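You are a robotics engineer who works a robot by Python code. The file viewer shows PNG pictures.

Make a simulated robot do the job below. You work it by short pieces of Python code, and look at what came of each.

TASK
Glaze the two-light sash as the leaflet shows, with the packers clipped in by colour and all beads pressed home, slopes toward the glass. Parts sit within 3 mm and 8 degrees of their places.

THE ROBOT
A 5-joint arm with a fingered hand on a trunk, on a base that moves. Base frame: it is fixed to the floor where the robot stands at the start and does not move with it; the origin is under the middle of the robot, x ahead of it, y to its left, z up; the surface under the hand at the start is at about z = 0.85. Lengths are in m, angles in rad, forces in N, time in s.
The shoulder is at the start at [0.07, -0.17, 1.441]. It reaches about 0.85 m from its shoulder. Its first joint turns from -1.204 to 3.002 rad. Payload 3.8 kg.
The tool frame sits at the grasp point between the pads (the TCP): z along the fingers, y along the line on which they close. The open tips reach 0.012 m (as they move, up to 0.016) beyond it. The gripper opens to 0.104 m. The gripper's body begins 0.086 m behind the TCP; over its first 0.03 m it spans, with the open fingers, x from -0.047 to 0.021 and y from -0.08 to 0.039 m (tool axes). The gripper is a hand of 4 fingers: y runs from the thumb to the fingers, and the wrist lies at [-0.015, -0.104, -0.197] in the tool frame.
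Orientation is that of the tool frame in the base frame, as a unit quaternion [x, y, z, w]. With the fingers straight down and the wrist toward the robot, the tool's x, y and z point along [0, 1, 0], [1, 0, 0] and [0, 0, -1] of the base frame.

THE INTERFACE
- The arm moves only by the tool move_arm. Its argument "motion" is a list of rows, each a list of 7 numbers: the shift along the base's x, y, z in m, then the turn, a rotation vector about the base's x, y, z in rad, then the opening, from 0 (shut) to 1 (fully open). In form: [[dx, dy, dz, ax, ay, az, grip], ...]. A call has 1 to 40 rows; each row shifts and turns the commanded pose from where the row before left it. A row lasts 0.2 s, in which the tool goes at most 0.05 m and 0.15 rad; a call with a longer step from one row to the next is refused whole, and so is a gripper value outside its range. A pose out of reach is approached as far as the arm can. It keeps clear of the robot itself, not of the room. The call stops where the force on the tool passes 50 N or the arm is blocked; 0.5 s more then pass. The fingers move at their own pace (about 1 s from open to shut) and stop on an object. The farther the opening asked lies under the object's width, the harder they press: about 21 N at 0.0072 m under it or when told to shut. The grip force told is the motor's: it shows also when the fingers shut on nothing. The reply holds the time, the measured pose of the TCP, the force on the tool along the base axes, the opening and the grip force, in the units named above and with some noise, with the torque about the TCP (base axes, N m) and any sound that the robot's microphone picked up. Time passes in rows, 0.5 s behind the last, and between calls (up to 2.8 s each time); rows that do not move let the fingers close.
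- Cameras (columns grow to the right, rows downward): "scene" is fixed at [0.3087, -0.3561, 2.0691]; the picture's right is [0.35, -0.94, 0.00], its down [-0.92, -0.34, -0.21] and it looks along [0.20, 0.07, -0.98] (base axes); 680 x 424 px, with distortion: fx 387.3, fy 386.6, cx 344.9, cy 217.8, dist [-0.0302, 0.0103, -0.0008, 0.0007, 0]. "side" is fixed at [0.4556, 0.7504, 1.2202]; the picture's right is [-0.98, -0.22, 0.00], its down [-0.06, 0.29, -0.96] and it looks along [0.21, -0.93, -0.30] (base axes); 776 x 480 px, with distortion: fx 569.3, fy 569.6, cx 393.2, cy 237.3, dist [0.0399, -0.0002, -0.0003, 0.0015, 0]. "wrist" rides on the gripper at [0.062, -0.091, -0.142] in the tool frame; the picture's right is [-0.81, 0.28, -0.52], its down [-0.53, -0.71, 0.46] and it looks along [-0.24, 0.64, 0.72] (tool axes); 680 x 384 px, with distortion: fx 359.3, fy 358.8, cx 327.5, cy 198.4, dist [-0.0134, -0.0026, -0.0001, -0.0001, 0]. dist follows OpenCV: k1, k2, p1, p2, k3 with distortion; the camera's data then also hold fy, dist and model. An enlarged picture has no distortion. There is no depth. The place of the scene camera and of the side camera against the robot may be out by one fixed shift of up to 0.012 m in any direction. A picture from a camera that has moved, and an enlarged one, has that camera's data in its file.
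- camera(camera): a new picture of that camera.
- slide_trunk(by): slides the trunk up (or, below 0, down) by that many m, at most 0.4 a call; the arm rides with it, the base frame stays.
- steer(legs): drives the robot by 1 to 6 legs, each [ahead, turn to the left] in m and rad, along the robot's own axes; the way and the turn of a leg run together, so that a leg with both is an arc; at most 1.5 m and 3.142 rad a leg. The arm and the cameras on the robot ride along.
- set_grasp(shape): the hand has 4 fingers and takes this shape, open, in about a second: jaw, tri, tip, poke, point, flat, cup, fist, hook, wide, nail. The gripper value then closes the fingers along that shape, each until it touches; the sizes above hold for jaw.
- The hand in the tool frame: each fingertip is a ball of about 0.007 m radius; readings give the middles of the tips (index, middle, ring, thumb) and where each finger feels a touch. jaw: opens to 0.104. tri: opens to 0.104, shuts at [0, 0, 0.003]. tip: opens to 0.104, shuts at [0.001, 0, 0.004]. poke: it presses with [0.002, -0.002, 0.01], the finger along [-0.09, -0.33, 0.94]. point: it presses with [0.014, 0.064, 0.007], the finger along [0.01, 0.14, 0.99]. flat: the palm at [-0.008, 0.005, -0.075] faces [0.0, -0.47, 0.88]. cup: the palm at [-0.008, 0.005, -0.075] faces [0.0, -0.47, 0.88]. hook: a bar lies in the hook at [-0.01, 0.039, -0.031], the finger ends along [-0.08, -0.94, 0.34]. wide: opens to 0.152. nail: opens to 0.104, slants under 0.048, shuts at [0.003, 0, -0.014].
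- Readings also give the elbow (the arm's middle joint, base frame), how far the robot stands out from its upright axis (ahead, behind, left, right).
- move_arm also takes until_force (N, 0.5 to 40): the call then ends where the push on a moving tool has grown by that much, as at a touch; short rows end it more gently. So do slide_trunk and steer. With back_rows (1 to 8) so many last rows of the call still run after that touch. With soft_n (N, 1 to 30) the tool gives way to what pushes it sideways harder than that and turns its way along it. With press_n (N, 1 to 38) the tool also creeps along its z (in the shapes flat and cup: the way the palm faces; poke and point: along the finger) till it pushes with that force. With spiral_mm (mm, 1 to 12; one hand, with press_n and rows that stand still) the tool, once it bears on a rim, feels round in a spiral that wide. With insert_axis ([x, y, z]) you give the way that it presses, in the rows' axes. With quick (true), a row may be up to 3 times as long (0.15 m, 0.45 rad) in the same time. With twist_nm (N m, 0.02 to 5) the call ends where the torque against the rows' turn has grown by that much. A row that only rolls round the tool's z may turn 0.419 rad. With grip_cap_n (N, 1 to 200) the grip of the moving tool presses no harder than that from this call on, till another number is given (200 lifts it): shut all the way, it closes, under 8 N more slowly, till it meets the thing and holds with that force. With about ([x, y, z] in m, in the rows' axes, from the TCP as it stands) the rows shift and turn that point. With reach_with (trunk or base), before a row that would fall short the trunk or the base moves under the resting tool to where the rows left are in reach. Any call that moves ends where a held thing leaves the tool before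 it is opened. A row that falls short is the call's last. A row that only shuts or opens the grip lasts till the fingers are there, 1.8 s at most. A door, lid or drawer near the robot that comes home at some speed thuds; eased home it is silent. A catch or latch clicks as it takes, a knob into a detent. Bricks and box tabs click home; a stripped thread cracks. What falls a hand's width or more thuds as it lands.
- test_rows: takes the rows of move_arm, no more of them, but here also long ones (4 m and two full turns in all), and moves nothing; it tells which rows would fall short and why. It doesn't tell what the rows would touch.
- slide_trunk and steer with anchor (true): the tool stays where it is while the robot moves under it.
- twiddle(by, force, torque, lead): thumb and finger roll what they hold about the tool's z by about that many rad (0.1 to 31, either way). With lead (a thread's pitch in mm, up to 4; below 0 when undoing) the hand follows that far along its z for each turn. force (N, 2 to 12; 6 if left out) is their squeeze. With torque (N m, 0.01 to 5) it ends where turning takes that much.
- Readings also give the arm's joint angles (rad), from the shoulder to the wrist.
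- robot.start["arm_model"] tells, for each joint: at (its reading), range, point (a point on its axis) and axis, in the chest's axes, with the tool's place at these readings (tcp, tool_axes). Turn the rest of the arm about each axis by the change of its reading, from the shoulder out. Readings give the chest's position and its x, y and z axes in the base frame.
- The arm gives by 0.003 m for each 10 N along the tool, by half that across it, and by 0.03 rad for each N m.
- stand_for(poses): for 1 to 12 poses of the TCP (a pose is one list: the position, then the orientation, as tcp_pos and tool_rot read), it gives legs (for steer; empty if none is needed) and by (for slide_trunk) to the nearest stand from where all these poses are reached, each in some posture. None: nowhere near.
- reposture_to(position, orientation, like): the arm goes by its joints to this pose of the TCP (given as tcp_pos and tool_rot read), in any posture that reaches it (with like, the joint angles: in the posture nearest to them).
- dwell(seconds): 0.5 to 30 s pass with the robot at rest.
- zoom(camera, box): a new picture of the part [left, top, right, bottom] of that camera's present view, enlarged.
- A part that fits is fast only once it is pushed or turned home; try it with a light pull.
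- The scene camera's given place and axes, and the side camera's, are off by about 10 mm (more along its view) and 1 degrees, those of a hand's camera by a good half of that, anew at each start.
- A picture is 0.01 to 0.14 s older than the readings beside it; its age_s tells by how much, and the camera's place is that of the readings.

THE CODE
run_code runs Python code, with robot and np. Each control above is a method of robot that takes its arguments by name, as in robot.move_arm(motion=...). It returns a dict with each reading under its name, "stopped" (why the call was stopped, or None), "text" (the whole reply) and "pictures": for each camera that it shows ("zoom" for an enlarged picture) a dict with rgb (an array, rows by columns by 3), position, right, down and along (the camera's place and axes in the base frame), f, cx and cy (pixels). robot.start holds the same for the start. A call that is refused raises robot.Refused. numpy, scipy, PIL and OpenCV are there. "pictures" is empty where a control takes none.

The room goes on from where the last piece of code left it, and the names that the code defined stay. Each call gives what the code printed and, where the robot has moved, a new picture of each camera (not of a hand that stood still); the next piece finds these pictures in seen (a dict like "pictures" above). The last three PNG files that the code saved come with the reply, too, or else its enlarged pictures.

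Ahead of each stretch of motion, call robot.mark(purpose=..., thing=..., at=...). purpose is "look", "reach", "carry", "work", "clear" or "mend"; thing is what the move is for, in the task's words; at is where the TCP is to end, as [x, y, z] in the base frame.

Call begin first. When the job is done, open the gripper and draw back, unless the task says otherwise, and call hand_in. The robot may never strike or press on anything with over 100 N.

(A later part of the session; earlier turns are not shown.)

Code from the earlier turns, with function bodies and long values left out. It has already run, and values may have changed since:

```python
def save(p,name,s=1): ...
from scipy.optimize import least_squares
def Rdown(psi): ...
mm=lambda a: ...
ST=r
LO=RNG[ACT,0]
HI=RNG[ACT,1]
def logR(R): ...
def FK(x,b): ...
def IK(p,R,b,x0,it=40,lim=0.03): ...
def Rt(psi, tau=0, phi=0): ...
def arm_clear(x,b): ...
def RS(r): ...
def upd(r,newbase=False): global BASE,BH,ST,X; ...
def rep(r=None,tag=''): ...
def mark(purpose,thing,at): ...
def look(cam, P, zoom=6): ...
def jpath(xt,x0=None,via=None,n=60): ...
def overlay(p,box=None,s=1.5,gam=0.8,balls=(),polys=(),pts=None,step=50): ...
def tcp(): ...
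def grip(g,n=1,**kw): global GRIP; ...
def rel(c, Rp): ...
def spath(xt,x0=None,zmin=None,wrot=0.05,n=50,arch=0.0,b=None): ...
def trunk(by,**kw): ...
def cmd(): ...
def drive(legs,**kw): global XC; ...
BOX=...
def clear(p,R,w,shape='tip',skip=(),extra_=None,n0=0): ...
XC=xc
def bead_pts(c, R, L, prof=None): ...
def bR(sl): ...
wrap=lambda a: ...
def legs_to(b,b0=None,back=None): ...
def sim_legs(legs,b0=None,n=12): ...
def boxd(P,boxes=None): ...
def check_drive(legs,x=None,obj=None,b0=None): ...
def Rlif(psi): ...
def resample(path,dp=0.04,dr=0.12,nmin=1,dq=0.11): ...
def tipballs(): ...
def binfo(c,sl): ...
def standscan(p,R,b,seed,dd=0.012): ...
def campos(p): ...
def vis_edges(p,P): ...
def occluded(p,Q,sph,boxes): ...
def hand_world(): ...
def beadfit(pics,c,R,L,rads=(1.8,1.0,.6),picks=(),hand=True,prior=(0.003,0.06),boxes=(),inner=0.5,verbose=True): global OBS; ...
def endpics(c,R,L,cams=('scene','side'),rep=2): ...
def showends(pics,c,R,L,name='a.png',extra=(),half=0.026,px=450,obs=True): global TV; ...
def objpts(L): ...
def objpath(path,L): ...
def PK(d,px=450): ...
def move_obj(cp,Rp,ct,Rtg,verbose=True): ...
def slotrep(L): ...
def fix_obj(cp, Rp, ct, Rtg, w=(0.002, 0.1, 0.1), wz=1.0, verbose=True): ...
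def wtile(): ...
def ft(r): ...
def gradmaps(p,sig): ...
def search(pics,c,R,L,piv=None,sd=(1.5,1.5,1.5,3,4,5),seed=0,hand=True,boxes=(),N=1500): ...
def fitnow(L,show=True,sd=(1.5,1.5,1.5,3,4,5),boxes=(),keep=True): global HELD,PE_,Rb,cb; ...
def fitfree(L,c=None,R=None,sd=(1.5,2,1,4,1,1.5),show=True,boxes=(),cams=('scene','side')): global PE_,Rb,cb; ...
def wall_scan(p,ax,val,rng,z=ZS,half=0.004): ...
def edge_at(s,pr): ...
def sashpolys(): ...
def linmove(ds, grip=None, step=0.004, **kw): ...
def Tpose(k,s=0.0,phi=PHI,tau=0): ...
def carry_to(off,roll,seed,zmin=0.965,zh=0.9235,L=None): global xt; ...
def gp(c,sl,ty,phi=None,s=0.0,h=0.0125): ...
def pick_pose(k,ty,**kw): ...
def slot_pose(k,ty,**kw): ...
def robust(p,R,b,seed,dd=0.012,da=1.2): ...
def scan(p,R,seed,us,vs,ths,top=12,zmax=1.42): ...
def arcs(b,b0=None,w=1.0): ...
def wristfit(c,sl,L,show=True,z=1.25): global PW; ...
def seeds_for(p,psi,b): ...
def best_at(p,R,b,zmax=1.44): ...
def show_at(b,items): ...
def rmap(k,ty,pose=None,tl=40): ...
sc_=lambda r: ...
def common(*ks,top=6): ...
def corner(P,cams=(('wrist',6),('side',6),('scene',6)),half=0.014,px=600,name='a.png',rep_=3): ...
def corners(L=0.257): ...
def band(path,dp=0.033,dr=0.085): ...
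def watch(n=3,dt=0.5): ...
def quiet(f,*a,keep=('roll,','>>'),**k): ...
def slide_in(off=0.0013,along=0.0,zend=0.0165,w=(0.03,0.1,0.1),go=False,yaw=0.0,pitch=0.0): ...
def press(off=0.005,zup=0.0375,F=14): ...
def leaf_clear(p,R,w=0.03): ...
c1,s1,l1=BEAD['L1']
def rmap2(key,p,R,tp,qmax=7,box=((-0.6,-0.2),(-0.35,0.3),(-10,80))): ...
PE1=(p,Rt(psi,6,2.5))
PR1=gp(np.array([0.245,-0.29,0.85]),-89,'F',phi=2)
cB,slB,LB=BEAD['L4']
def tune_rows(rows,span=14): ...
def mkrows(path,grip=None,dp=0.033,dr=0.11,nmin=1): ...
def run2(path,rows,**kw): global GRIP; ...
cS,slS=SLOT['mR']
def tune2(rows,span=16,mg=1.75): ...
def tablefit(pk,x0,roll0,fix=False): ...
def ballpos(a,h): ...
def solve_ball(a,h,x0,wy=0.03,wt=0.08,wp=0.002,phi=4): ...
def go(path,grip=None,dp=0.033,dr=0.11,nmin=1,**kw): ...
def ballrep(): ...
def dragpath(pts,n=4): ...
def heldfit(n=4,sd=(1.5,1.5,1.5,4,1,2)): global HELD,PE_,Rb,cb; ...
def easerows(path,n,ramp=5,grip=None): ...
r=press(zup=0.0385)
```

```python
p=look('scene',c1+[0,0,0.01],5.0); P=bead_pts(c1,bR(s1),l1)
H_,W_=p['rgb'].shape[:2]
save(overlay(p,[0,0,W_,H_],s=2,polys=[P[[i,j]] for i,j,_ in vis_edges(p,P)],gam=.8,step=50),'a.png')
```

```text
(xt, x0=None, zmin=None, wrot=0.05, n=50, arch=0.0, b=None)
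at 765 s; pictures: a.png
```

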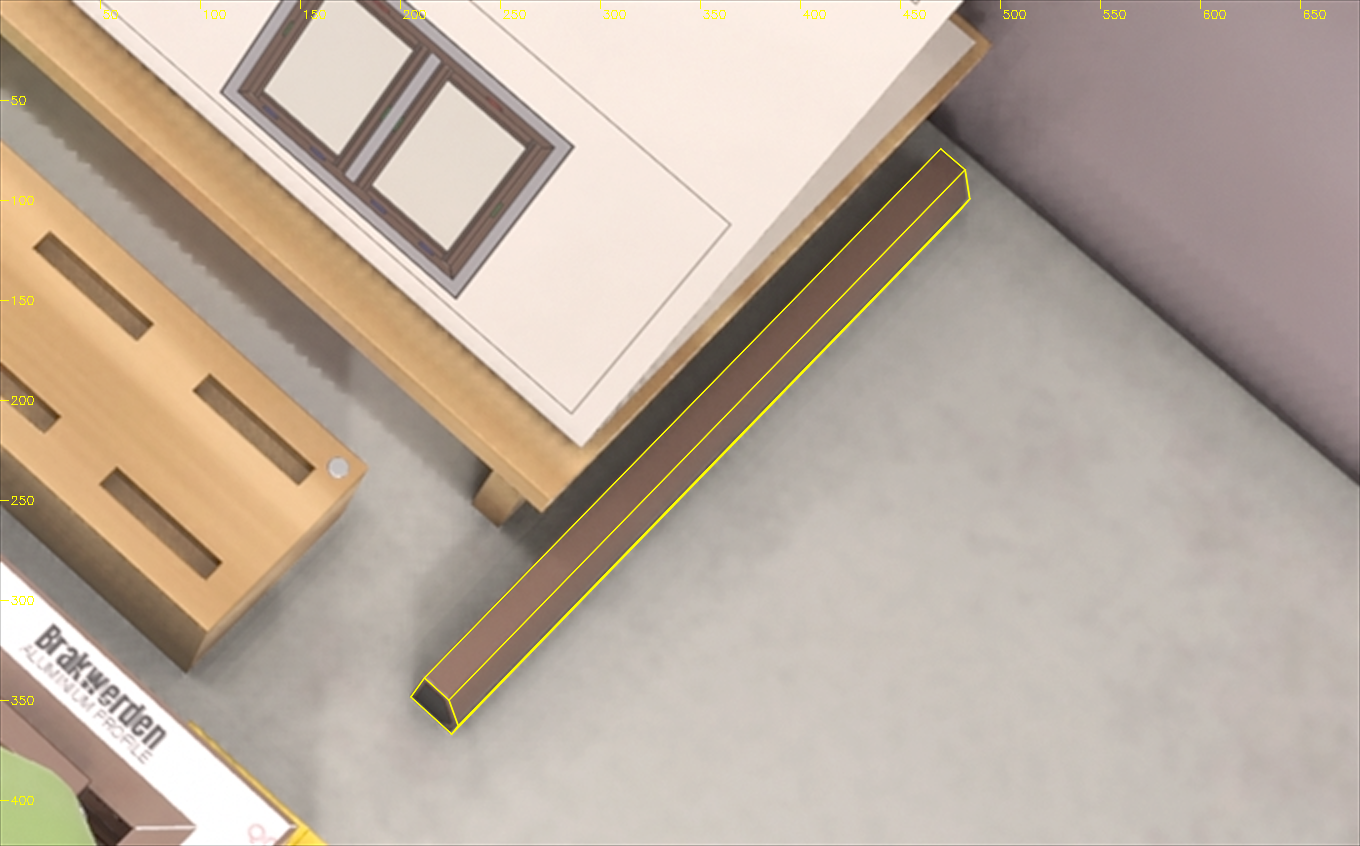

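```python
BOX['b_mR']=np.array([[-0.129,-0.034,0.9],[0.13,-0.014,0.928]])
for ahead,turn in ((0.10,0),(0.113,0),(0.113,-1.5),(0.125,0),(0.125,-2),(0.135,-3)):
    b=sim_legs([[ahead,np.radians(turn)]])[-1]; bd=(b[0],b[1],np.degrees(b[2]))
    print(ahead,turn,np.round(bd,3))
    for nm,(p,R) in (('PE1',PE1),('PR1',PR1)):
        r=robust(p,R,bd,[0.5,0.75,0.8,-1.3,1.6,1.38])
        print('   ',nm,None if r is None else (r[0].round(2).tolist(),np.round(r[1:],2).tolist(),round(arm_clear(r[0],b),3)))
```

```text
0.1 0 [-0.436  0.061 36.902]
    PE1 ([0.38, 0.75, 0.79, -1.41, 1.88, 1.36], [5.18, 2.14, 1.37, 1.33, 0.13], np.float64(0.033))
    PR1 ([0.49, 0.78, 0.44, -1.2, 1.72, 1.38], [4.72, 1.91, 1.4, 1.36, 0.16], np.float64(0.034))
0.113 0 [-0.426  0.069 36.902]
    PE1 ([0.36, 0.74, 0.75, -1.35, 1.9, 1.38], [5.25, 1.82, 1.39, 1.36, 0.16], np.float64(0.033))
    PR1 ([0.48, 0.77, 0.39, -1.14, 1.73, 1.39], [4.84, 1.73, 1.41, 1.38, 0.17], np.float64(0.034))
0.113 -1.5 [-0.425  0.067 35.402]
    PE1 ([0.35, 0.74, 0.85, -1.43, 1.88, 1.36], [5.25, 2.06, 1.38, 1.34, 0.14], np.float64(0.033))
    PR1 ([0.45, 0.76, 0.49, -1.21, 1.73, 1.39], [4.97, 1.81, 1.41, 1.37, 0.17], np.float64(0.034))
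0.125 0 [-0.416  0.076 36.902]
    PE1 ([0.33, 0.73, 0.71, -1.3, 1.92, 1.39], [5.34, 1.62, 1.41, 1.38, 0.16], np.float64(0.033))
    PR1 ([0.47, 0.77, 0.34, -1.09, 1.74, 1.41], [4.97, 1.6, 1.42, 1.39, 0.16], np.float64(0.034))
0.125 -2 [-0.415  0.074 34.902]
    PE1 ([0.32, 0.73, 0.84, -1.4, 1.9, 1.37], [5.3, 1.84, 1.39, 1.35, 0.15], np.float64(0.033))
    PR1 ([0.43, 0.75, 0.48, -1.18, 1.74, 1.4], [5.12, 1.67, 1.42, 1.38, 0.16], np.float64(0.034))
0.135 -3 [-0.406  0.079 33.902]
    PE1 ([0.3, 0.72, 0.88, -1.41, 1.9, 1.37], [5.34, 1.78, 1.39, 1.36, 0.15], np.float64(0.033))
    PR1 ([0.41, 0.74, 0.51, -1.18, 1.75, 1.41], [5.28, 1.6, 1.42, 1.39, 0.15], np.float64(0.034))
at 765 s; pictures: none, as the robot has not moved
```

```python
b1=sim_legs([[0.12,0]])[-1]; print(b1)
for th in (-5,0,5,10,15,20,25):
    for phi in (-1.5,2):
        p,R=slot_pose('sR','F',phi=phi)
        r=robust(p,R,(b1[0],b1[1],th),[-0.99,2.05,1.78,0.45,1.0,1.31])
        print(th,phi,None if r is None else (r[0].round(2).tolist(),np.round(r[1:],2).tolist()))
xe,e=IK(*PE1,b1,np.array([0.35,0.74,0.75,-1.35,1.9,1.38])); print(xe,e)
print(FK(XC,b1)[0])
```

```text
[-0.4201  0.0728  0.6441]
-5 -1.5 None
-5 2 None
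0 -1.5 ([-0.74, 2.37, 1.87, 0.69, 1.08, 1.19], [8.47, 4.31, 1.21, 1.15, 0.07])
0 2 ([-0.69, 2.33, 1.85, 0.77, 1.09, 1.17], [12.45, 6.62, 1.2, 1.12, 0.07])
5 -1.5 ([-0.93, 2.23, 1.83, 0.56, 0.96, 1.27], [3.69, 1.59, 1.28, 1.25, 0.06])
5 2 ([-0.89, 2.19, 1.81, 0.64, 0.95, 1.26], [3.71, 1.7, 1.27, 1.24, 0.06])
10 -1.5 ([-1.03, 2.1, 1.78, 0.51, 0.88, 1.32], [3.14, 1.06, 1.33, 1.31, 0.11])
10 2 ([-1.0, 2.06, 1.76, 0.59, 0.86, 1.31], [3.19, 1.11, 1.32, 1.3, 0.1])
15 -1.5 None
15 2 ([-1.07, 1.93, 1.71, 0.57, 0.79, 1.34], [3.14, 0.84, 1.35, 1.33, 0.13])
20 -1.5 None
20 2 None
25 -1.5 None
25 2 None
[ 0.343   0.7344  0.7243 -1.3179  1.9101  1.3869] 9.033522505565777e-08
[0.0993 0.054  0.9381]
at 765 s; pictures: none, as the robot has not moved
```

```python
def pathclear(path,b,w=0.04):
    o=[]
    for x in path:
        p,R=FK(x,b)[:2]; c_=clear(p,R,w,'jaw',skip=('table',))[0]; o.append((c_[1][0],c_[0],leaf_clear(p,R,w),round(arm_clear(x,b),3),mm(p).round().tolist(),round(float(np.degrees(np.arccos(-R[2,2]))),1)))
    return o
x0=XC.copy(); x0[5]=1.46
check_drive([[0.12,0]],x0)
for nm,path in (('j',jpath(xe,x0,n=13)),('s',spath(xe,x0,b=b1,n=13,arch=0.03))):
    print(nm)
    for o,x in zip(pathclear(path,b1),path): print('  ',o,x[:5].round(2))
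```

```text
legs [[0.12, 0.0]] end [-0.42   0.073] 36.9 arm 0.258 base 0.16 obj 0.154 umax 0.099 tcp [  99.3   54.  1094.4]
j
   (154.2, 'b_f', 236.0, np.float64(0.258), [99.0, 54.0, 1094.0], 1.5) [-0.9   2.03  1.91  0.2   1.28]
   (183.3, 'b_f', 168.3, np.float64(0.195), [188.0, 34.0, 1118.0], 9.9) [-0.8   1.92  1.81  0.07  1.33]
   (215.7, 'stand', 116.6, np.float64(0.147), [265.0, -2.0, 1146.0], 18.5) [-0.69  1.81  1.71 -0.06  1.38]
   (235.2, 'stand', 80.3, np.float64(0.114), [326.0, -53.0, 1174.0], 25.3) [-0.59  1.7   1.61 -0.18  1.44]
   (252.1, 'stand', 57.5, np.float64(0.095), [368.0, -113.0, 1194.0], 30.3) [-0.49  1.6   1.52 -0.31  1.49]
   (257.2, 'stand', 44.3, np.float64(0.088), [393.0, -176.0, 1202.0], 33.3) [-0.38  1.49  1.42 -0.44  1.54]
   (248.1, 'stand', 34.0, np.float64(0.091), [402.0, -236.0, 1194.0], 34.4) [-0.28  1.38  1.32 -0.56  1.59]
   (229.3, 'stand', 67.1, np.float64(0.117), [396.0, -286.0, 1169.0], 33.4) [-0.18  1.27  1.22 -0.69  1.65]
   (202.1, 'stand', 83.2, np.float64(0.119), [380.0, -319.0, 1131.0], 30.7) [-0.07  1.16  1.12 -0.81  1.7 ]
   (164.6, 'stand', 85.7, np.float64(0.109), [356.0, -333.0, 1083.0], 26.3) [ 0.03  1.06  1.02 -0.94  1.75]
   (116.5, 'stand', 72.9, np.float64(0.095), [327.0, -324.0, 1031.0], 20.7) [ 0.14  0.95  0.92 -1.07  1.8 ]
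   (59.1, 'stand', 49.8, np.float64(0.081), [296.0, -293.0, 980.0], 13.9) [ 0.24  0.84  0.82 -1.19  1.86]
   (27.2, 'stand', 43.9, np.float64(0.069), [263.0, -244.0, 937.0], 6.5) [ 0.34  0.73  0.72 -1.32  1.91]
s
   (154.2, 'b_f', 236.0, np.float64(0.258), [99.0, 54.0, 1094.0], 1.5) [-0.9   2.03  1.91  0.2   1.28]
   (134.5, 'b_f', 206.1, np.float64(0.226), [117.0, 32.0, 1075.0], 2.4) [-0.92  1.95  1.91  0.03  1.41]
   (121.0, 'b_f', 185.0, np.float64(0.205), [130.0, 8.0, 1061.0], 1.5) [-0.91  1.83  1.92 -0.14  1.51]
   (109.7, 'b_f', 169.5, np.float64(0.19), [141.0, -16.0, 1050.0], 2.4) [-0.89  1.69  1.94 -0.31  1.58]
   (100.1, 'b_f', 157.1, np.float64(0.179), [153.0, -41.0, 1042.0], 5.4) [-0.83  1.54  1.95 -0.48  1.62]
   (91.9, 'b_f', 146.5, np.float64(0.171), [166.0, -67.0, 1035.0], 8.6) [-0.76  1.38  1.95 -0.65  1.65]
   (84.5, 'b_f', 136.7, np.float64(0.163), [179.0, -95.0, 1027.0], 11.1) [-0.66  1.23  1.92 -0.83  1.67]
   (77.9, 'b_f', 120.0, np.float64(0.156), [192.0, -122.0, 1015.0], 12.5) [-0.55  1.09  1.86 -0.99  1.69]
   (66.7, 'far', 102.2, np.float64(0.146), [205.0, -147.0, 1000.0], 12.7) [-0.41  0.97  1.75 -1.14  1.71]
   (58.5, 'far', 83.1, np.float64(0.134), [220.0, -170.0, 982.0], 11.6) [-0.25  0.87  1.6  -1.26  1.73]
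   (51.1, 'rack', 63.0, np.float64(0.118), [236.0, -191.0, 964.0], 9.9) [-0.07  0.79  1.38 -1.34  1.77]
   (36.7, 'stand', 47.2, np.float64(0.097), [254.0, -214.0, 949.0], 7.9) [ 0.12  0.75  1.09 -1.37  1.83]
   (27.2, 'stand', 43.9, np.float64(0.069), [263.0, -244.0, 937.0], 6.5) [ 0.34  0.73  0.72 -1.32  1.91]
at 765 s; pictures: none, as the robot has not moved
```

```python
mark('clear','long bead',tcp()+[0,0,0.155])
trunk(1.46-X[5]); rep()
mark('reach','long bead',PE1[0])
drive([[0.12,0]])
xe,e=IK(*PE1,BASE,xe); print(xe,e)
path=spath(xe,XC,n=49,arch=0.045)
for o,x in zip(pathclear(path[::4],BASE,0.08),path[::4]): print('  ',o,x[:5].round(2))
```

```text
t 767.6 tcp [   3.8  -18.8 1093. ] fk [   2.9  -18.8 1092.6] F [-0.3 -0.3 -0.3] w 0.0 g 21.4 zc 1.4593  
base [-0.4174  0.074 ] 36.77
 t 769.3 tcp [ 101.    52.9 1093.1] fk [ 101.3   53.6 1093.3] F [ 0.5 -0.1 -0.8] w 0.0 g 21.2 zc 1.4597  
[ 0.3357  0.7314  0.7265 -1.3133  1.9141  1.3899] 2.0537383563322945e-09
   (152.8, 'b_f', 233.0, np.float64(0.256), [102.0, 54.0, 1093.0], 1.4) [-0.9   2.02  1.91  0.19  1.28]
   (133.5, 'b_f', 198.7, np.float64(0.224), [119.0, 32.0, 1075.0], 2.4) [-0.92  1.94  1.91  0.02  1.41]
   (122.4, 'b_mR', 173.8, np.float64(0.203), [132.0, 10.0, 1061.0], 1.7) [-0.91  1.83  1.93 -0.15  1.51]
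   (110.4, 'b_f', 155.5, np.float64(0.188), [144.0, -14.0, 1051.0], 2.4) [-0.89  1.7   1.95 -0.32  1.59]
   (100.8, 'b_f', 141.8, np.float64(0.178), [156.0, -39.0, 1045.0], 5.3) [-0.84  1.56  1.96 -0.5   1.64]
   (92.4, 'b_f', 131.3, np.float64(0.171), [168.0, -65.0, 1039.0], 8.5) [-0.77  1.41  1.96 -0.67  1.68]
   (83.7, 'b_f', 122.9, np.float64(0.165), [181.0, -93.0, 1032.0], 11.2) [-0.68  1.26  1.94 -0.85  1.7 ]
   (74.8, 'b_f', 108.4, np.float64(0.159), [193.0, -121.0, 1022.0], 12.9) [-0.57  1.12  1.88 -1.01  1.72]
   (67.6, 'b_f', 93.3, np.float64(0.15), [206.0, -147.0, 1008.0], 13.3) [-0.43  0.99  1.78 -1.16  1.73]
   (55.0, 'far', 76.6, np.float64(0.138), [220.0, -170.0, 989.0], 12.4) [-0.27  0.89  1.63 -1.28  1.75]
   (52.3, 'rack', 58.3, np.float64(0.121), [237.0, -191.0, 969.0], 10.5) [-0.09  0.8   1.41 -1.35  1.78]
   (35.2, 'rack', 51.0, np.float64(0.097), [254.0, -214.0, 949.0], 8.2) [ 0.11  0.75  1.11 -1.37  1.84]
   (25.8, 'stand', 43.6, np.float64(0.067), [263.0, -244.0, 933.0], 6.5) [ 0.34  0.73  0.73 -1.31  1.91]
at 769 s; pictures: scene, wrist, side
```

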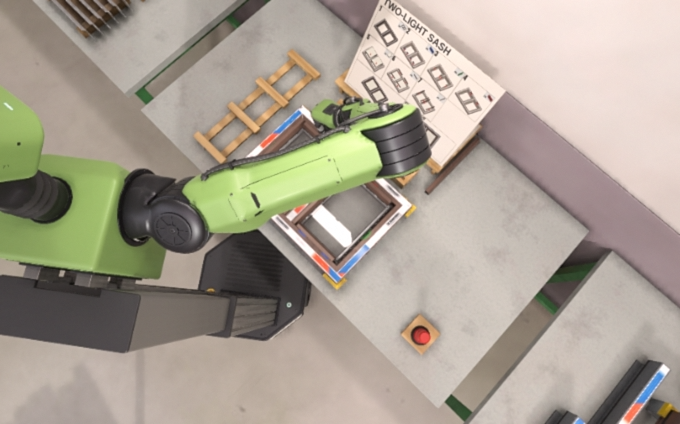

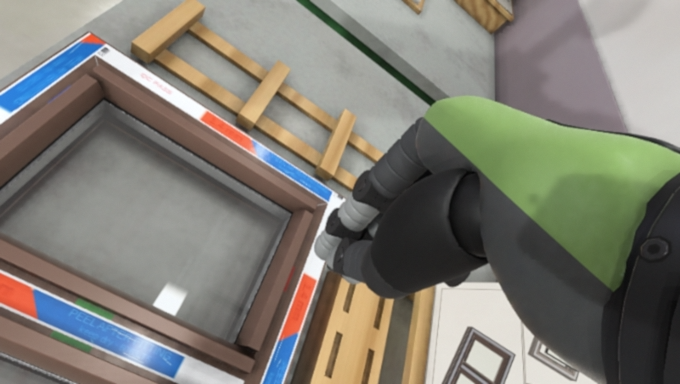

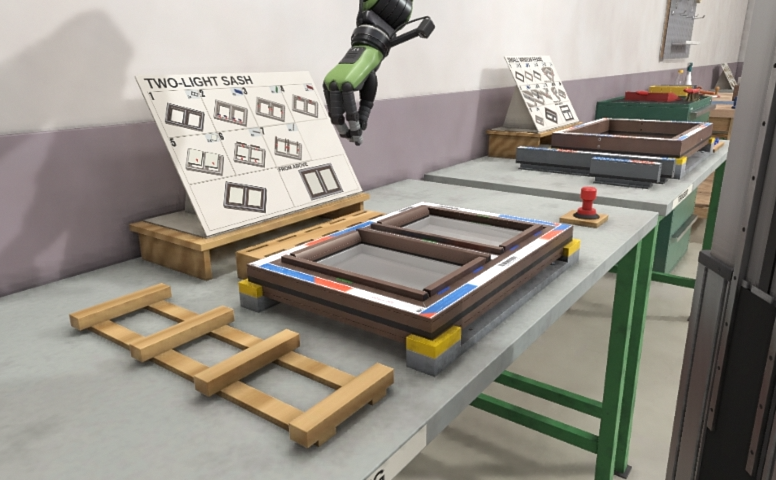

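```python
rows=mkrows(path,0.36,0.033,0.11); n=len(rows)
for i in range(int(n*0.4)): rows[i][6]=0.8
print(n,robot.test_rows(motion=rows)['text'])
r=run2(path,rows); rep(); ft(r)
cB,slB,LB=c1.copy(),s1,l1
x=wristfit(cB,slB,LB,z=1.0); binfo(cB,slB)
```

```text
32 every row is in reach
fingertips at the last pose, as now bent (base frame): [[0.742, -0.491, 0.93], [0.728, -0.479, 0.931], [0.71, -0.464, 0.996], [0.736, -0.485, 0.933]]
 t 776.2 tcp [ 260.5 -244.7  932. ] fk [ 261.5 -244.1  932.3] F [ 0.4 -0.2 -0.6] w 0.0387 g 0.1 zc 1.4587  
776.2 [[7.9, 26.2, 4.0], [-8.8, 26.1, 2.9], [-0.1, -26.9, 3.2]] 0.0387 0.1
wrist fit along,across [-0.1  6.6] yaw -1.96
tips in bead frame [[104.6, 38.3, 80.0], [121.3, 38.2, 79.3], [112.3, -14.8, 77.7]] tcp [112.2  11.7  82.1]
at 776 s; pictures: scene, wrist, side, a.png
```

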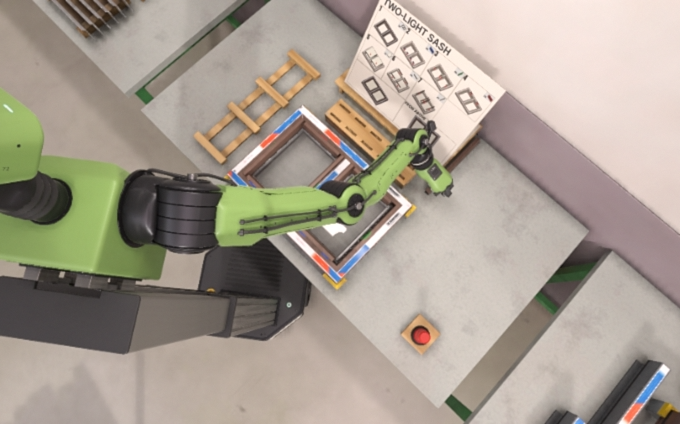

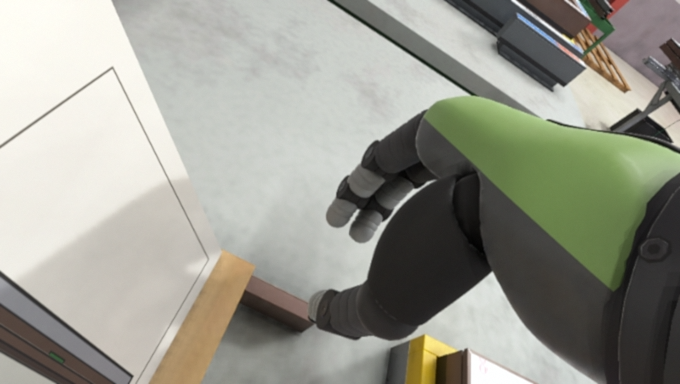

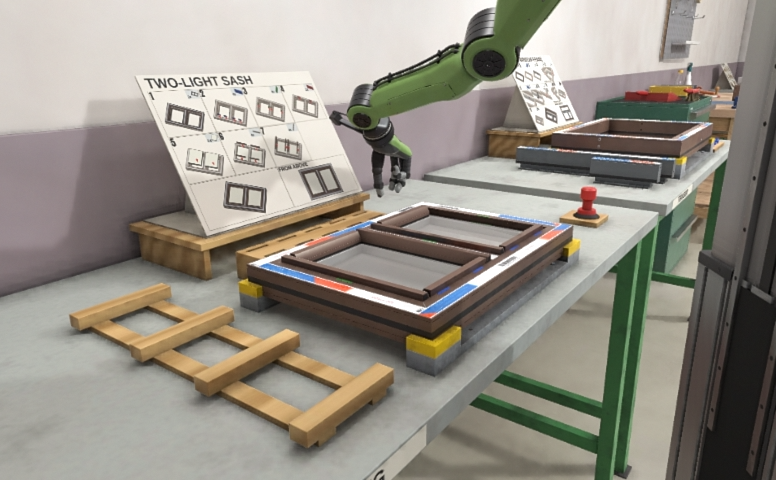

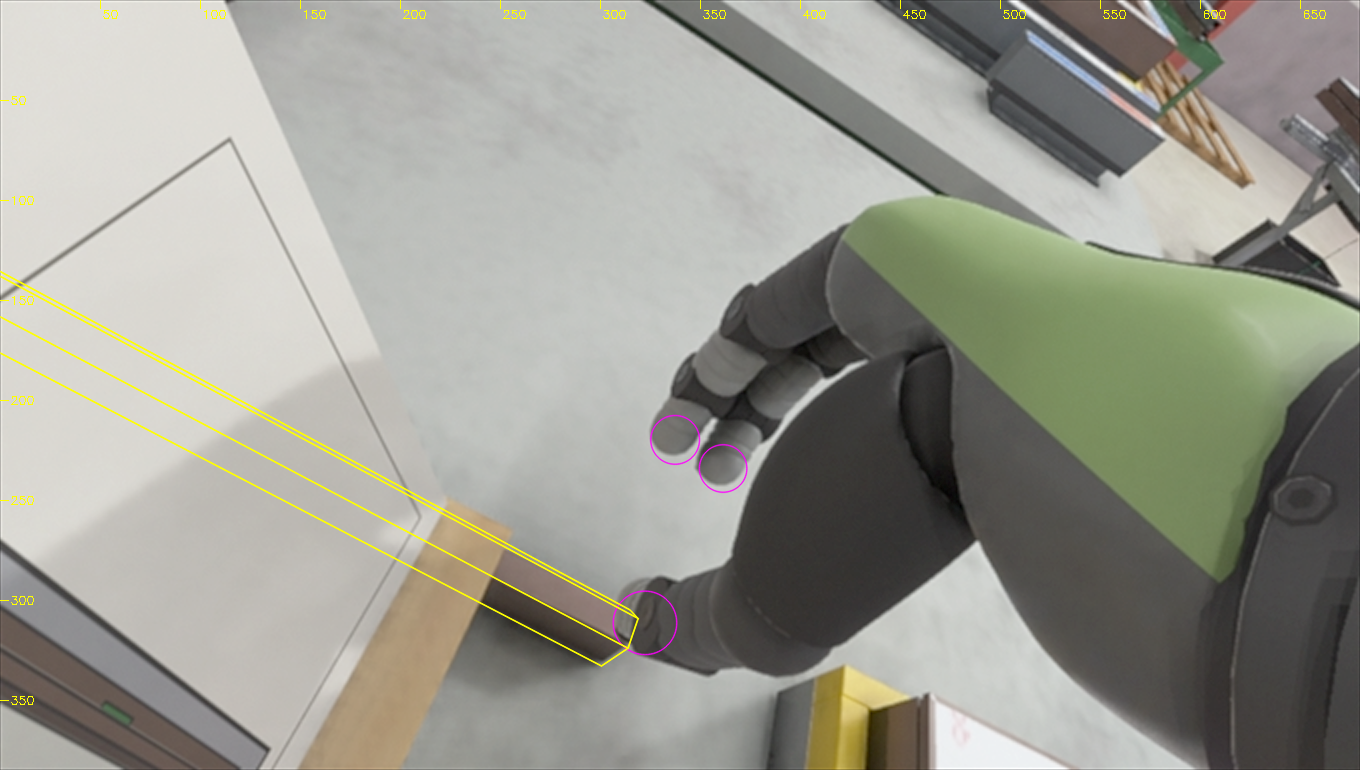

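```python
p=tcp().copy(); p[2]=0.860; R=RS(ST); cl=clear(p,R,0.039,'jaw',skip=('table',)); lc=leaf_clear(p,R,0.039); print(cl,lc)
if cl[0][1][0]>8 and lc>10:
    r=trunk(0.8625-tcp()[2],until_force=3); rep(); binfo(cB,slB)
```

```text
[('rack', (15.4, 32)), ('stand', (23.2, 32)), ('far', (48.3, 35))] 21.9
 t 781.0 tcp [ 259.5 -244.7  863.9] fk [ 261.  -244.7  864.1] F [-0.1  0.6  0.5] w 0.0387 g 0.0 zc 1.391  
tips in bead frame [[105.6, 38.3, 11.8], [122.3, 38.2, 11.2], [113.3, -14.8, 9.6]] tcp [113.   11.9  14. ]
at 781 s; pictures: scene, wrist, side
```

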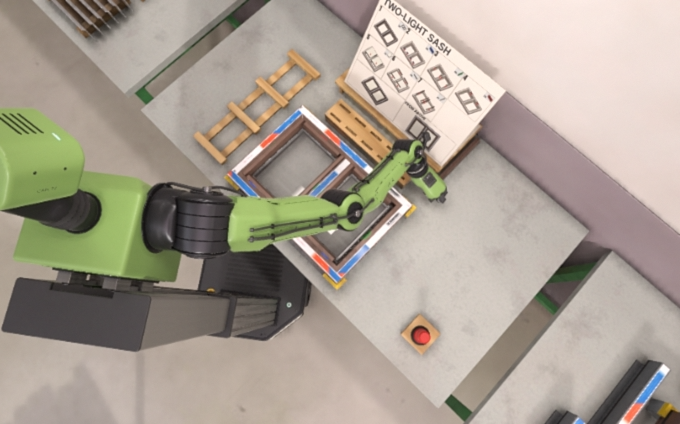

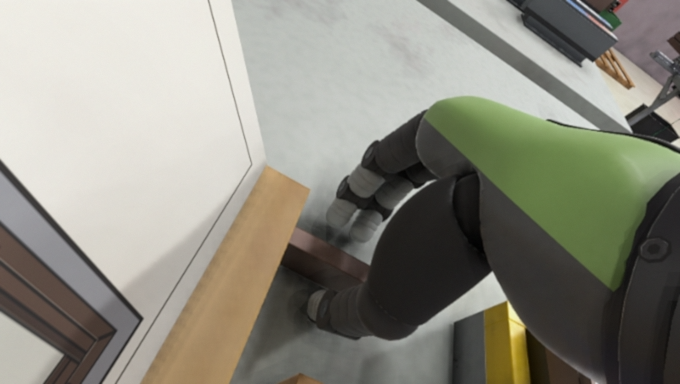

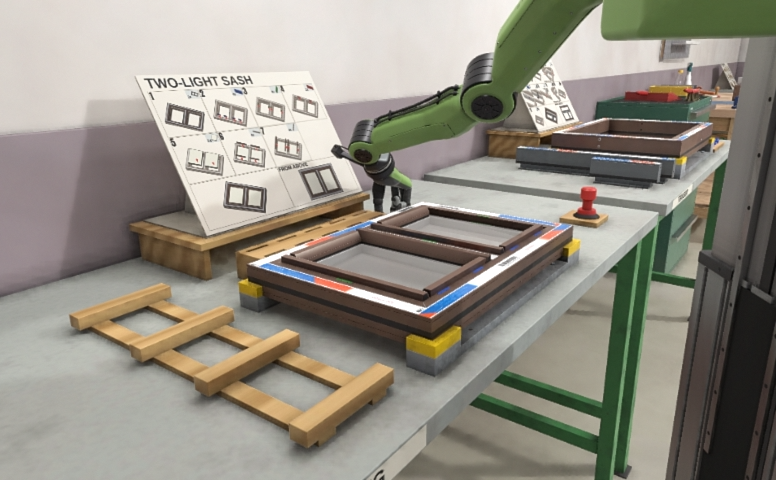

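```python
r=trunk(-0.003,until_force=3); rep(); binfo(cB,slB)
r=grip(0,n=6,grip_cap_n=7); rep(); ft(r); binfo(cB,slB)
```

```text
t 782.0 tcp [ 262.4 -243.9  863.6] fk [ 262.1 -243.3  862.9] F [-1.1 -0.5  1.1] w 0.0392 g 0.1 zc 1.3884 the force on the tool changed by as much as was asked; the commanded pose is now the measured one {'touch': [None, None, None, [-0.0068, -0.0287, 0.0103]]}
tips in bead frame [[102.7, 37.5, 11.5], [119.4, 37.3, 10.9], [110.9, -15.8, 9.7]] tcp [111.   10.9  13.3]
 t 784.5 tcp [ 260.7 -245.6  862. ] fk [ 261.4 -245.1  862.4] F [-0.   0.5  0.8] w 0.0149 g 6.7 zc 1.3874  {'touch': [[0.0082, 0.0086, 0.0038], [-0.0088, 0.0082, 0.0029], None, [-0.0004, -0.0111, 0.0036]]}
784.5 [[8.0, 12.8, 4.2], [-8.7, 13.1, 4.2], [0.4, -14.7, 3.3]] 0.0149 6.7
tips in bead frame [[104.2, 25.8, 9.2], [120.8, 26.1, 7.5], [111.6, -1.7, 8.1]] tcp [112.1  12.6  12.2]
at 785 s; pictures: scene, wrist, side
```

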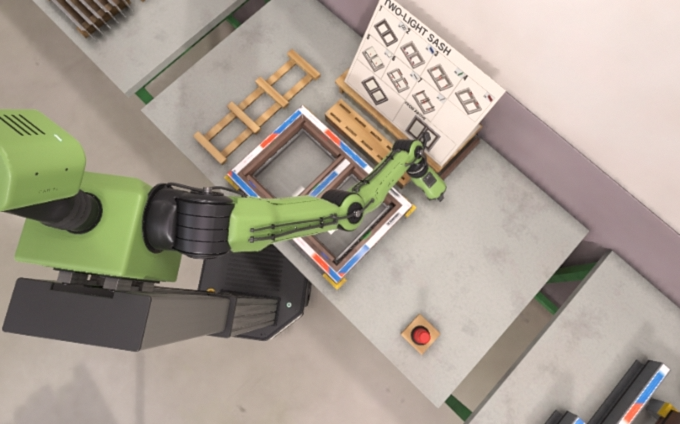

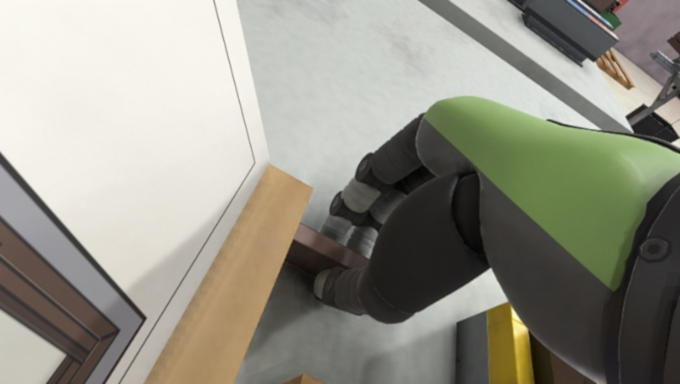

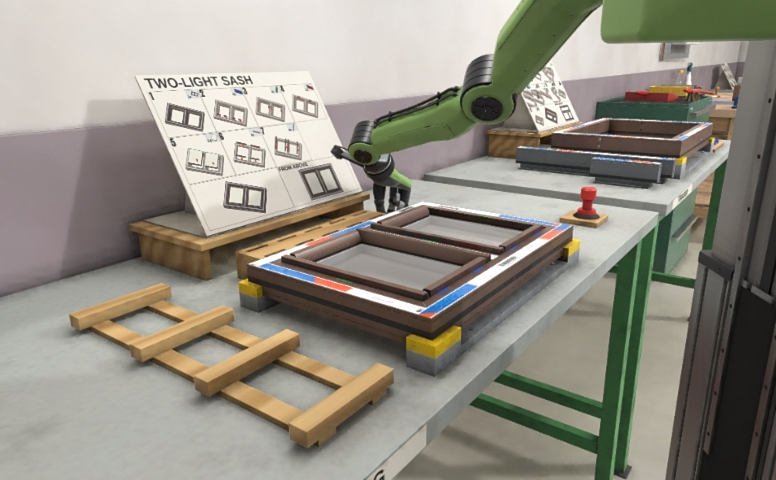

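```python
BOX['clampFR']=np.array([[0.13,-0.252,0.85],[0.176,-0.2,0.89]])
HELD=rel(cB+bR(slB)@[0,0.003,0],bR(slB))
def angles(R):
    y=R[:,1]; psi=np.degrees(np.arctan2(y[1],y[0])); M=Rdown(np.radians(psi)).T@R
    s=least_squares(lambda a:logR(Rt(a[0],a[1],a[2]).T@R),[psi,0,0]); return s.x
def solve5(p,psi,phi,x0,wt=0.0):
    def f(q):
        pp,R=FK(np.r_[q,x0[5]],BASE)[:2]; y=R[:,1]
        return np.r_[(pp-p),0.05*np.radians(wrap(np.degrees(np.arctan2(y[1],y[0]))-psi)),0.05*(np.arcsin(-y[2])+np.radians(phi)),wt*R[2,0]]
    s=least_squares(f,x0[:5],bounds=(LO+.02,HI-.02)); return np.r_[s.x,x0[5]]
pc,Rc=cmd(); print(pc,angles(Rc),np.degrees(np.arcsin(-Rc[2,1])),XC)
for ve in (-0.30,-0.315,-0.33):
  x=XC.copy(); x[5]+=0.006
  print(ve)
  for p in ([0.261,-0.246],[0.255,-0.275],[0.235,ve+.005],[0.2,ve],[0.165,ve],[0.135,ve]):
    x=solve5(np.r_[p,0.869],-90,angles(Rc)[2],x); pp,R=FK(x,BASE)[:2]
    print('  ',mm(pp),angles(R).round(1),x[:5].round(2),clear(pp,R,0.015,'jaw',skip=('table',))[:2],leaf_clear(pp,R,0.015),round(arm_clear(x,BASE),3))
  xx,e=IK(np.array([0.135,ve,0.869]),Rt(-90,6,2.5),BASE,x); print('   trunk for tau 6',xx.round(3))
  xx,e=IK(np.array([0.245,ve,0.8625]),Rt(-90,0,2),BASE,x); print('   trunk regrip',xx.round(3))
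```

```text
[ 0.262  -0.2433  0.8629] [-90.3133   6.0103   2.3879] -2.374787640460239 [ 0.34    0.731   0.726  -1.316   1.913   1.3884]
-0.3
   [ 261. -246.  869.] [-89.8   4.6   2.4] [ 0.36  0.73  0.7  -1.31  1.88] [('stand', (22.3, 32)), ('rack', (23.2, 32))] 23.2 0.034
   [ 255. -275.  869.] [-90.    0.5   2.4] [ 0.44  0.76  0.52 -1.25  1.78] [('stand', (25.3, 32)), ('rack', (48.8, 32))] 16.9 0.028
   [ 235. -295.  869.] [-90.2  -5.5   2.4] [ 0.49  0.78  0.39 -1.25  1.68] [('stand', (44.9, 33)), ('clampFR', (53.1, 28))] 17.1 0.029
   [ 200. -300.  869.] [-90.6 -14.9   2.5] [ 0.5   0.78  0.35 -1.34  1.57] [('clampFR', (24.6, 28)), ('far', (40.2, 28))] 20.4 0.033
   [ 165. -300.  869.] [-91.1 -23.8   2.6] [ 0.49  0.77  0.35 -1.45  1.49] [('clampFR', (5.0, 30)), ('far', (17.1, 32))] 26.0 0.039
   [ 135. -300.  869.] [-91.4 -31.    2.8] [ 0.47  0.76  0.35 -1.54  1.43] [('clampFR', (3.1, 30)), ('far', (4.6, 32))] 32.9 0.048
   trunk for tau 6 [ 0.045  0.638  0.615 -0.974  2.116  1.523]
   trunk regrip [ 0.478  0.773  0.362 -1.126  1.743  1.4  ]
-0.315
   [ 261. -246.  869.] [-89.8   4.6   2.4] [ 0.36  0.73  0.7  -1.31  1.88] [('stand', (22.3, 32)), ('rack', (23.2, 32))] 23.2 0.034
   [ 255. -275.  869.] [-90.    0.5   2.4] [ 0.44  0.76  0.52 -1.25  1.78] [('stand', (25.3, 32)), ('rack', (48.8, 32))] 16.9 0.028
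   [ 235. -310.  869.] [-90.2  -4.6   2.4] [ 0.51  0.79  0.33 -1.18  1.66] [('stand', (53.9, 33)), ('clampFR', (57.7, 28))] 19.6 0.031
   [ 200. -315.  869.] [-90.6 -14.    2.5] [ 0.52  0.8   0.29 -1.28  1.56] [('clampFR', (34.2, 28)), ('far', (47.5, 32))] 23.2 0.035
   [ 165. -315.  869.] [-91.  -22.9   2.6] [ 0.5   0.79  0.29 -1.39  1.48] [('clampFR', (18.3, 30)), ('far', (27.3, 32))] 28.7 0.042
   [ 135. -315.  869.] [-91.4 -30.1   2.8] [ 0.48  0.78  0.29 -1.48  1.42] [('clampFR', (16.6, 32)), ('far', (19.6, 32))] 35.4 0.05
   trunk for tau 6 [ 0.082  0.646  0.511 -0.899  2.093  1.525]
   trunk regrip [ 0.508  0.793  0.295 -1.081  1.713  1.395]
-0.33
   [ 261. -246.  869.] [-89.8   4.6   2.4] [ 0.36  0.73  0.7  -1.31  1.88] [('stand', (22.3, 32)), ('rack', (23.2, 32))] 23.2 0.034
   [ 255. -275.  869.] [-90.    0.5   2.4] [ 0.44  0.76  0.52 -1.25  1.78] [('stand', (25.3, 32)), ('rack', (48.8, 32))] 16.9 0.028
   [ 235. -325.  869.] [-90.1  -3.4   2.4] [ 0.53  0.81  0.27 -1.11  1.66] [('clampFR', (63.8, 30)), ('stand', (65.1, 33))] 23.1 0.035
   [ 200. -330.  869.] [-90.5 -12.7   2.4] [ 0.54  0.81  0.23 -1.21  1.55] [('clampFR', (44.6, 30)), ('far', (55.9, 32))] 26.9 0.04
   [ 165. -330.  869.] [-90.9 -21.6   2.6] [ 0.52  0.81  0.23 -1.33  1.47] [('clampFR', (32.3, 32)), ('far', (39.7, 32))] 32.1 0.046
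   [ 135. -330.  869.] [-91.3 -28.9   2.7] [ 0.49  0.8   0.24 -1.42  1.41] [('clampFR', (29.0, 32)), ('stand', (32.5, 50))] 38.6 0.053
   trunk for tau 6 [ 0.125  0.658  0.4   -0.822  2.064  1.525]
   trunk regrip [ 0.539  0.816  0.232 -1.04   1.681  1.387]
at 785 s; pictures: none, as the robot has not moved
```

```python
xd=XC.copy(); xd[5]+=0.006
for d,t in ((0.13,0),(0.15,0),(0.18,0),(0.21,0),(0.15,-4),(0.18,-4),(0.15,-8),(0.18,-8),(0.15,4),(0.18,4),(0.22,6),(0.2,3)):
    Bs=sim_legs([[-d,np.radians(t)]]); cl=[]
    for b in Bs:
        p,R=FK(xd,b)[:2]; c=p+R@HELD[0]; Rb_=R@HELD[1]; P=bead_pts(c,Rb_,LB); P=np.concatenate([P[:5]+(P[5:]-P[:5])*s for s in np.linspace(0,1,14)])
        dd=min(np.linalg.norm(np.maximum(np.maximum(BOX[k][0]-P,P-BOX[k][1]),0),axis=1).min() for k in ('clampFR','far','right'))
        cl.append((clear(p,R,0.04,'jaw',skip=('table','stand','rack'))[0][1][0],leaf_clear(p,R,0.015),dd*1000))
    sl=np.degrees(np.arctan2(Rb_[1,1],Rb_[0,1])); c[2]=0.85
    pg,Rg=gp(c,sl,'F',phi=1); r=robust(pg,Rg,(b[0],b[1],np.degrees(b[2])),[0.5,0.78,0.45,-1.3,1.7,1.33])
    print(d,t,'min clear hand,leaf,bead',np.min(cl,0).round(0),'centre',mm(c[:2]),round(sl,1),'leaf',leaf_clear(pg,Rg,0.04),None if r is None else (r[0].round(2).tolist(),np.round(r[1:],2).tolist()))
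```

```text
0.13 0 min clear hand,leaf,bead [ 4. 26. 27.] centre [ 270.  -311.9] -90.2 leaf 0.1 None
0.15 0 min clear hand,leaf,bead [ 4. 26. 27.] centre [ 254.  -323.9] -90.2 leaf 14.6 None
0.18 0 min clear hand,leaf,bead [ 5. 26. 28.] centre [ 230.  -341.8] -90.2 leaf 40.0 None
0.21 0 min clear hand,leaf,bead [ 6. 26. 27.] centre [ 206.  -359.8] -90.2 leaf 66.7 None
0.15 -4 min clear hand,leaf,bead [15. 26. 34.] centre [ 227.6 -374.2] -94.2 leaf 60.2 None
0.18 -4 min clear hand,leaf,bead [14. 26. 34.] centre [ 203.  -391.3] -94.2 leaf 87.2 None
0.15 -8 min clear hand,leaf,bead [22. 26. 39.] centre [ 197.7 -422.7] -98.2 leaf 116.1 None
0.18 -8 min clear hand,leaf,bead [20. 26. 38.] centre [ 172.5 -438.9] -98.2 leaf 141.8 None
0.15 4 min clear hand,leaf,bead [-10.  26.  13.] centre [ 276.8 -271.9] -86.2 leaf -0.0 None
0.18 4 min clear hand,leaf,bead [-9. 26. 16.] centre [ 253.4 -290.7] -86.2 leaf 20.3 None
0.22 6 min clear hand,leaf,bead [-10.  26.  14.] centre [ 232.9 -290.1] -84.2 leaf 41.0 None
0.2 3 min clear hand,leaf,bead [-6. 26. 20.] centre [ 232.2 -316. ] -87.2 leaf 37.3 None
at 785 s; pictures: none, as the robot has not moved
```

```python
import itertools,time
t0=time.time()
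ps,Rs_=slot_pose('sR','F',phi=0)
okS={}
for u,v,th in itertools.product((-0.52,-0.48,-0.44,-0.41),(-0.08,-0.04,0,0.04,0.08),(0,6,12,18,24,30)):
    r=robust(ps,Rs_,(u,v,th),[-0.99,2.05,1.78,0.45,1.0,1.31])
    if r is not None and r[5]>0.03: okS[(u,v,th)]=r
print(len(okS),time.time()-t0)
for d,t in ((0.15,-3),(0.17,-3),(0.2,-3)):
    b=sim_legs([[-d,np.radians(t)]])[-1]; p,R=FK(xd,b)[:2]; c=p+R@HELD[0]; Rb_=R@HELD[1]; sl=np.degrees(np.arctan2(Rb_[1,1],Rb_[0,1])); c[2]=0.85
    pg,Rg=gp(c,sl,'F',phi=1); print(d,t,mm(c),round(sl,1),'base',b[:2].round(3),np.degrees(b[2]).round(1))
    for k,rs in okS.items():
        r=robust(pg,Rg,k,[0.3,0.7,0.7,-1.3,1.8,1.38])
        if r is not None: print('   ',k,'pick',r[0].round(2).tolist(),np.round(r[1:],2).tolist(),'slot',rs[0].round(2).tolist(),np.round(rs[1:],2).tolist())
```

```text
61 1.4911036491394043
0.15 -3 [ 234.6 -361.8  850. ] -93.2 base [-0.542 -0.013] 33.8
    (-0.44, -0.04, 30) pick [0.47, 0.75, 0.99, -1.7, 1.71, 1.28] [13.85, 7.12, 1.32, 1.23, 0.07] slot [-1.09, 1.77, 1.85, 0.28, 0.86, 1.37] [2.84, 0.67, 1.38, 1.37, 0.17]
    (-0.41, -0.08, 30) pick [0.36, 0.69, 1.16, -1.79, 1.81, 1.31] [8.05, 4.04, 1.34, 1.27, 0.07] slot [-1.07, 1.8, 2.03, 0.1, 0.89, 1.36] [2.94, 0.8, 1.37, 1.35, 0.15]
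0.17 -3 [ 218.2 -373.3  850. ] -93.2 base [-0.558 -0.025] 33.8
    (-0.44, -0.08, 30) pick [0.41, 0.72, 1.11, -1.78, 1.77, 1.29] [9.23, 5.35, 1.32, 1.25, 0.07] slot [-1.04, 1.85, 1.96, 0.18, 0.95, 1.35] [2.78, 0.82, 1.36, 1.34, 0.14]
    (-0.44, -0.04, 30) pick [0.41, 0.72, 0.89, -1.56, 1.76, 1.34] [5.48, 2.84, 1.36, 1.31, 0.11] slot [-1.09, 1.77, 1.85, 0.28, 0.86, 1.37] [2.84, 0.67, 1.38, 1.37, 0.17]
    (-0.41, -0.08, 30) pick [0.3, 0.67, 1.08, -1.67, 1.85, 1.36] [6.04, 2.38, 1.38, 1.33, 0.13] slot [-1.07, 1.8, 2.03, 0.1, 0.89, 1.36] [2.94, 0.8, 1.37, 1.35, 0.15]
0.2 -3 [ 193.7 -390.7  850. ] -93.2 base [-0.583 -0.042] 33.8
    (-0.48, -0.08, 30) pick [0.47, 0.75, 1.05, -1.77, 1.71, 1.27] [36.38, 18.56, 1.31, 1.2, 0.11] slot [-0.99, 1.91, 1.87, 0.29, 1.03, 1.33] [2.95, 0.9, 1.34, 1.32, 0.12]
    (-0.48, -0.04, 30) pick [0.48, 0.76, 0.83, -1.56, 1.7, 1.31] [7.72, 3.85, 1.34, 1.27, 0.11] slot [-1.04, 1.84, 1.76, 0.38, 0.94, 1.36] [2.7, 0.76, 1.36, 1.35, 0.15]
    (-0.48, 0, 30) pick [0.53, 0.79, 0.64, -1.4, 1.66, 1.32] [6.85, 3.18, 1.35, 1.29, 0.11] slot [-1.08, 1.78, 1.66, 0.48, 0.87, 1.37] [2.78, 0.68, 1.38, 1.36, 0.16]
    (-0.44, -0.08, 30) pick [0.32, 0.68, 0.99, -1.59, 1.84, 1.36] [5.66, 2.19, 1.38, 1.34, 0.14] slot [-1.04, 1.85, 1.96, 0.18, 0.95, 1.35] [2.78, 0.82, 1.36, 1.34, 0.14]
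    (-0.44, -0.04, 24) pick [0.41, 0.73, 1.19, -1.8, 1.68, 1.27] [15.22, 8.47, 1.31, 1.21, 0.07] slot [-1.02, 1.93, 1.92, 0.28, 0.95, 1.34] [2.86, 0.89, 1.35, 1.33, 0.13]
    (-0.44, -0.04, 30) pick [0.36, 0.69, 0.77, -1.4, 1.81, 1.39] [5.43, 1.81, 1.41, 1.37, 0.17] slot [-1.09, 1.77, 1.85, 0.28, 0.86, 1.37] [2.84, 0.67, 1.38, 1.37, 0.17]
    (-0.44, 0, 24) pick [0.41, 0.73, 0.97, -1.58, 1.67, 1.32] [6.25, 3.29, 1.34, 1.28, 0.08] slot [-1.07, 1.86, 1.81, 0.37, 0.86, 1.36] [2.91, 0.74, 1.37, 1.35, 0.15]
    (-0.41, -0.08, 30) pick [0.23, 0.64, 0.99, -1.52, 1.9, 1.41] [5.71, 1.62, 1.42, 1.39, 0.17] slot [-1.07, 1.8, 2.03, 0.1, 0.89, 1.36] [2.94, 0.8, 1.37, 1.35, 0.15]
    (-0.41, -0.04, 24) pick [0.28, 0.68, 1.16, -1.67, 1.77, 1.34] [6.04, 2.52, 1.36, 1.31, 0.11] slot [-1.06, 1.88, 1.99, 0.2, 0.88, 1.35] [3.01, 0.82, 1.36, 1.34, 0.14]
at 785 s; pictures: none, as the robot has not moved
```

```python
res=[]
for d,t in itertools.product((0.15,0.18,0.21,0.24),(-3,-5,-7,-9)):
    b=sim_legs([[-d,np.radians(t)]])[-1]; p,R=FK(xd,b)[:2]; c=p+R@HELD[0]; Rb_=R@HELD[1]; sl=np.degrees(np.arctan2(Rb_[1,1],Rb_[0,1])); c[2]=0.85
    pg,Rg=gp(c,sl,'F',phi=1); lif=clear(p,R,0.04,'jaw',skip=('table','stand','rack','clampFR','far','right'))[0]
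    for d2,t2 in itertools.product((0.06,0.09,0.12,0.15,0.18),(0,-3,-6,-9)):
        b2=sim_legs([[d2,np.radians(t2)]],b)[-1]; k=(b2[0],b2[1],np.degrees(b2[2]))
        rs=robust(ps,Rs_,k,[-0.99,2.05,1.78,0.45,1.0,1.31])
        if rs is None: continue
        r=robust(pg,Rg,k,[0.4,0.7,0.7,-1.3,1.8,1.38])
        if r is None: continue
        res.append((r[2]+10*max(0,-1.03-rs[0][0]),d,t,d2,t2,np.round(k,3).tolist(),mm(c[:2]).tolist(),r[0].round(2).tolist(),np.round(r[1:],2).tolist(),rs[0].round(2).tolist(),np.round(rs[1:],2).tolist(),lif))
for r_ in sorted(res)[:14]: print(np.round(r_[0],2),r_[1:])
```

```text
1.94 (0.24, -9, 0.18, -6, [-0.459, 0.021, 21.768], [113.6, -482.5], [0.47, 0.76, 0.45, -1.14, 1.68, 1.39], [4.81, 1.74, 1.41, 1.37, 0.17], [-1.05, 1.92, 1.73, 0.48, 0.89, 1.34], [2.9, 0.83, 1.35, 1.34, 0.14], ('lifter', (18.5, 35)))
1.99 (0.24, -9, 0.18, -9, [-0.457, 0.016, 18.768], [113.6, -482.5], [0.43, 0.74, 0.66, -1.29, 1.67, 1.37], [5.03, 1.99, 1.39, 1.35, 0.15], [-1.01, 2.0, 1.78, 0.47, 0.94, 1.32], [2.91, 0.98, 1.33, 1.31, 0.11], ('lifter', (18.5, 35)))
2.06 (0.24, -7, 0.18, -9, [-0.457, 0.018, 20.768], [130.3, -460.1], [0.43, 0.74, 0.66, -1.29, 1.67, 1.37], [5.09, 1.99, 1.39, 1.35, 0.15], [-1.04, 1.95, 1.75, 0.47, 0.9, 1.34], [2.9, 0.87, 1.35, 1.33, 0.13], ('lifter', (38.1, 35)))
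2.09 (0.24, -9, 0.15, -3, [-0.488, 0.012, 24.768], [113.6, -482.5], [0.55, 0.8, 0.37, -1.15, 1.65, 1.37], [4.85, 2.03, 1.39, 1.35, 0.15], [-1.04, 1.9, 1.66, 0.52, 0.93, 1.34], [2.8, 0.86, 1.35, 1.33, 0.13], ('lifter', (18.5, 35)))
2.17 (0.24, -7, 0.18, -6, [-0.459, 0.023, 23.768], [130.3, -460.1], [0.47, 0.76, 0.45, -1.14, 1.68, 1.39], [4.88, 1.74, 1.41, 1.37, 0.17], [-1.07, 1.87, 1.7, 0.48, 0.86, 1.36], [2.89, 0.75, 1.36, 1.35, 0.15], ('lifter', (38.1, 35)))
2.19 (0.24, -9, 0.18, -3, [-0.461, 0.025, 24.768], [113.6, -482.5], [0.53, 0.79, 0.25, -1.02, 1.67, 1.4], [4.34, 1.66, 1.41, 1.38, 0.18], [-1.08, 1.84, 1.68, 0.49, 0.85, 1.36], [2.89, 0.72, 1.37, 1.35, 0.15], ('lifter', (18.5, 35)))
2.27 (0.24, -9, 0.15, 0, [-0.49, 0.015, 27.768], [113.6, -482.5], [0.6, 0.84, 0.19, -1.04, 1.64, 1.37], [4.71, 1.9, 1.39, 1.35, 0.15], [-1.07, 1.83, 1.62, 0.54, 0.89, 1.36], [2.81, 0.76, 1.37, 1.35, 0.15], ('lifter', (18.5, 35)))
2.31 (0.24, -7, 0.15, -3, [-0.488, 0.013, 26.768], [130.3, -460.1], [0.55, 0.8, 0.37, -1.15, 1.65, 1.37], [4.79, 2.03, 1.39, 1.35, 0.15], [-1.06, 1.85, 1.64, 0.53, 0.9, 1.35], [2.8, 0.78, 1.36, 1.34, 0.14], ('lifter', (38.1, 35)))
2.31 (0.24, -5, 0.18, -9, [-0.458, 0.021, 22.768], [146.1, -437.2], [0.43, 0.74, 0.66, -1.29, 1.67, 1.37], [5.14, 1.99, 1.39, 1.35, 0.15], [-1.06, 1.89, 1.72, 0.47, 0.87, 1.35], [2.9, 0.79, 1.36, 1.34, 0.14], ('lifter', (60.0, 35)))
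2.35 (0.24, -9, 0.15, -6, [-0.486, 0.008, 21.768], [113.6, -482.5], [0.5, 0.78, 0.57, -1.29, 1.65, 1.35], [5.39, 2.35, 1.37, 1.33, 0.13], [-1.0, 1.98, 1.71, 0.52, 0.97, 1.32], [2.97, 0.99, 1.33, 1.31, 0.12], ('lifter', (18.5, 35)))
2.35 (0.21, -9, 0.18, -9, [-0.432, 0.032, 18.768], [139.0, -466.5], [0.43, 0.74, 0.66, -1.29, 1.67, 1.37], [5.03, 1.99, 1.39, 1.35, 0.15], [-1.07, 1.93, 1.78, 0.44, 0.85, 1.35], [3.01, 0.81, 1.36, 1.34, 0.14], ('lifter', (44.9, 35)))
2.35 (0.24, -7, 0.15, -6, [-0.486, 0.009, 23.768], [130.3, -460.1], [0.5, 0.78, 0.57, -1.29, 1.65, 1.35], [5.31, 2.35, 1.37, 1.33, 0.13], [-1.02, 1.93, 1.68, 0.52, 0.94, 1.33], [2.82, 0.89, 1.34, 1.32, 0.12], ('lifter', (38.1, 35)))
2.44 (0.24, -9, 0.12, 0, [-0.516, 0.001, 27.768], [113.6, -482.5], [0.61, 0.85, 0.32, -1.18, 1.62, 1.34], [5.89, 2.44, 1.36, 1.31, 0.15], [-1.02, 1.89, 1.59, 0.57, 0.96, 1.34], [2.91, 0.9, 1.34, 1.33, 0.15], ('lifter', (18.5, 35)))
2.44 (0.24, -7, 0.15, 0, [-0.49, 0.016, 29.768], [130.3, -460.1], [0.6, 0.84, 0.19, -1.04, 1.64, 1.37], [4.67, 1.9, 1.39, 1.35, 0.15], [-1.08, 1.78, 1.59, 0.54, 0.86, 1.37], [2.81, 0.7, 1.38, 1.36, 0.16], ('lifter', (38.1, 35)))
at 785 s; pictures: none, as the robot has not moved
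```

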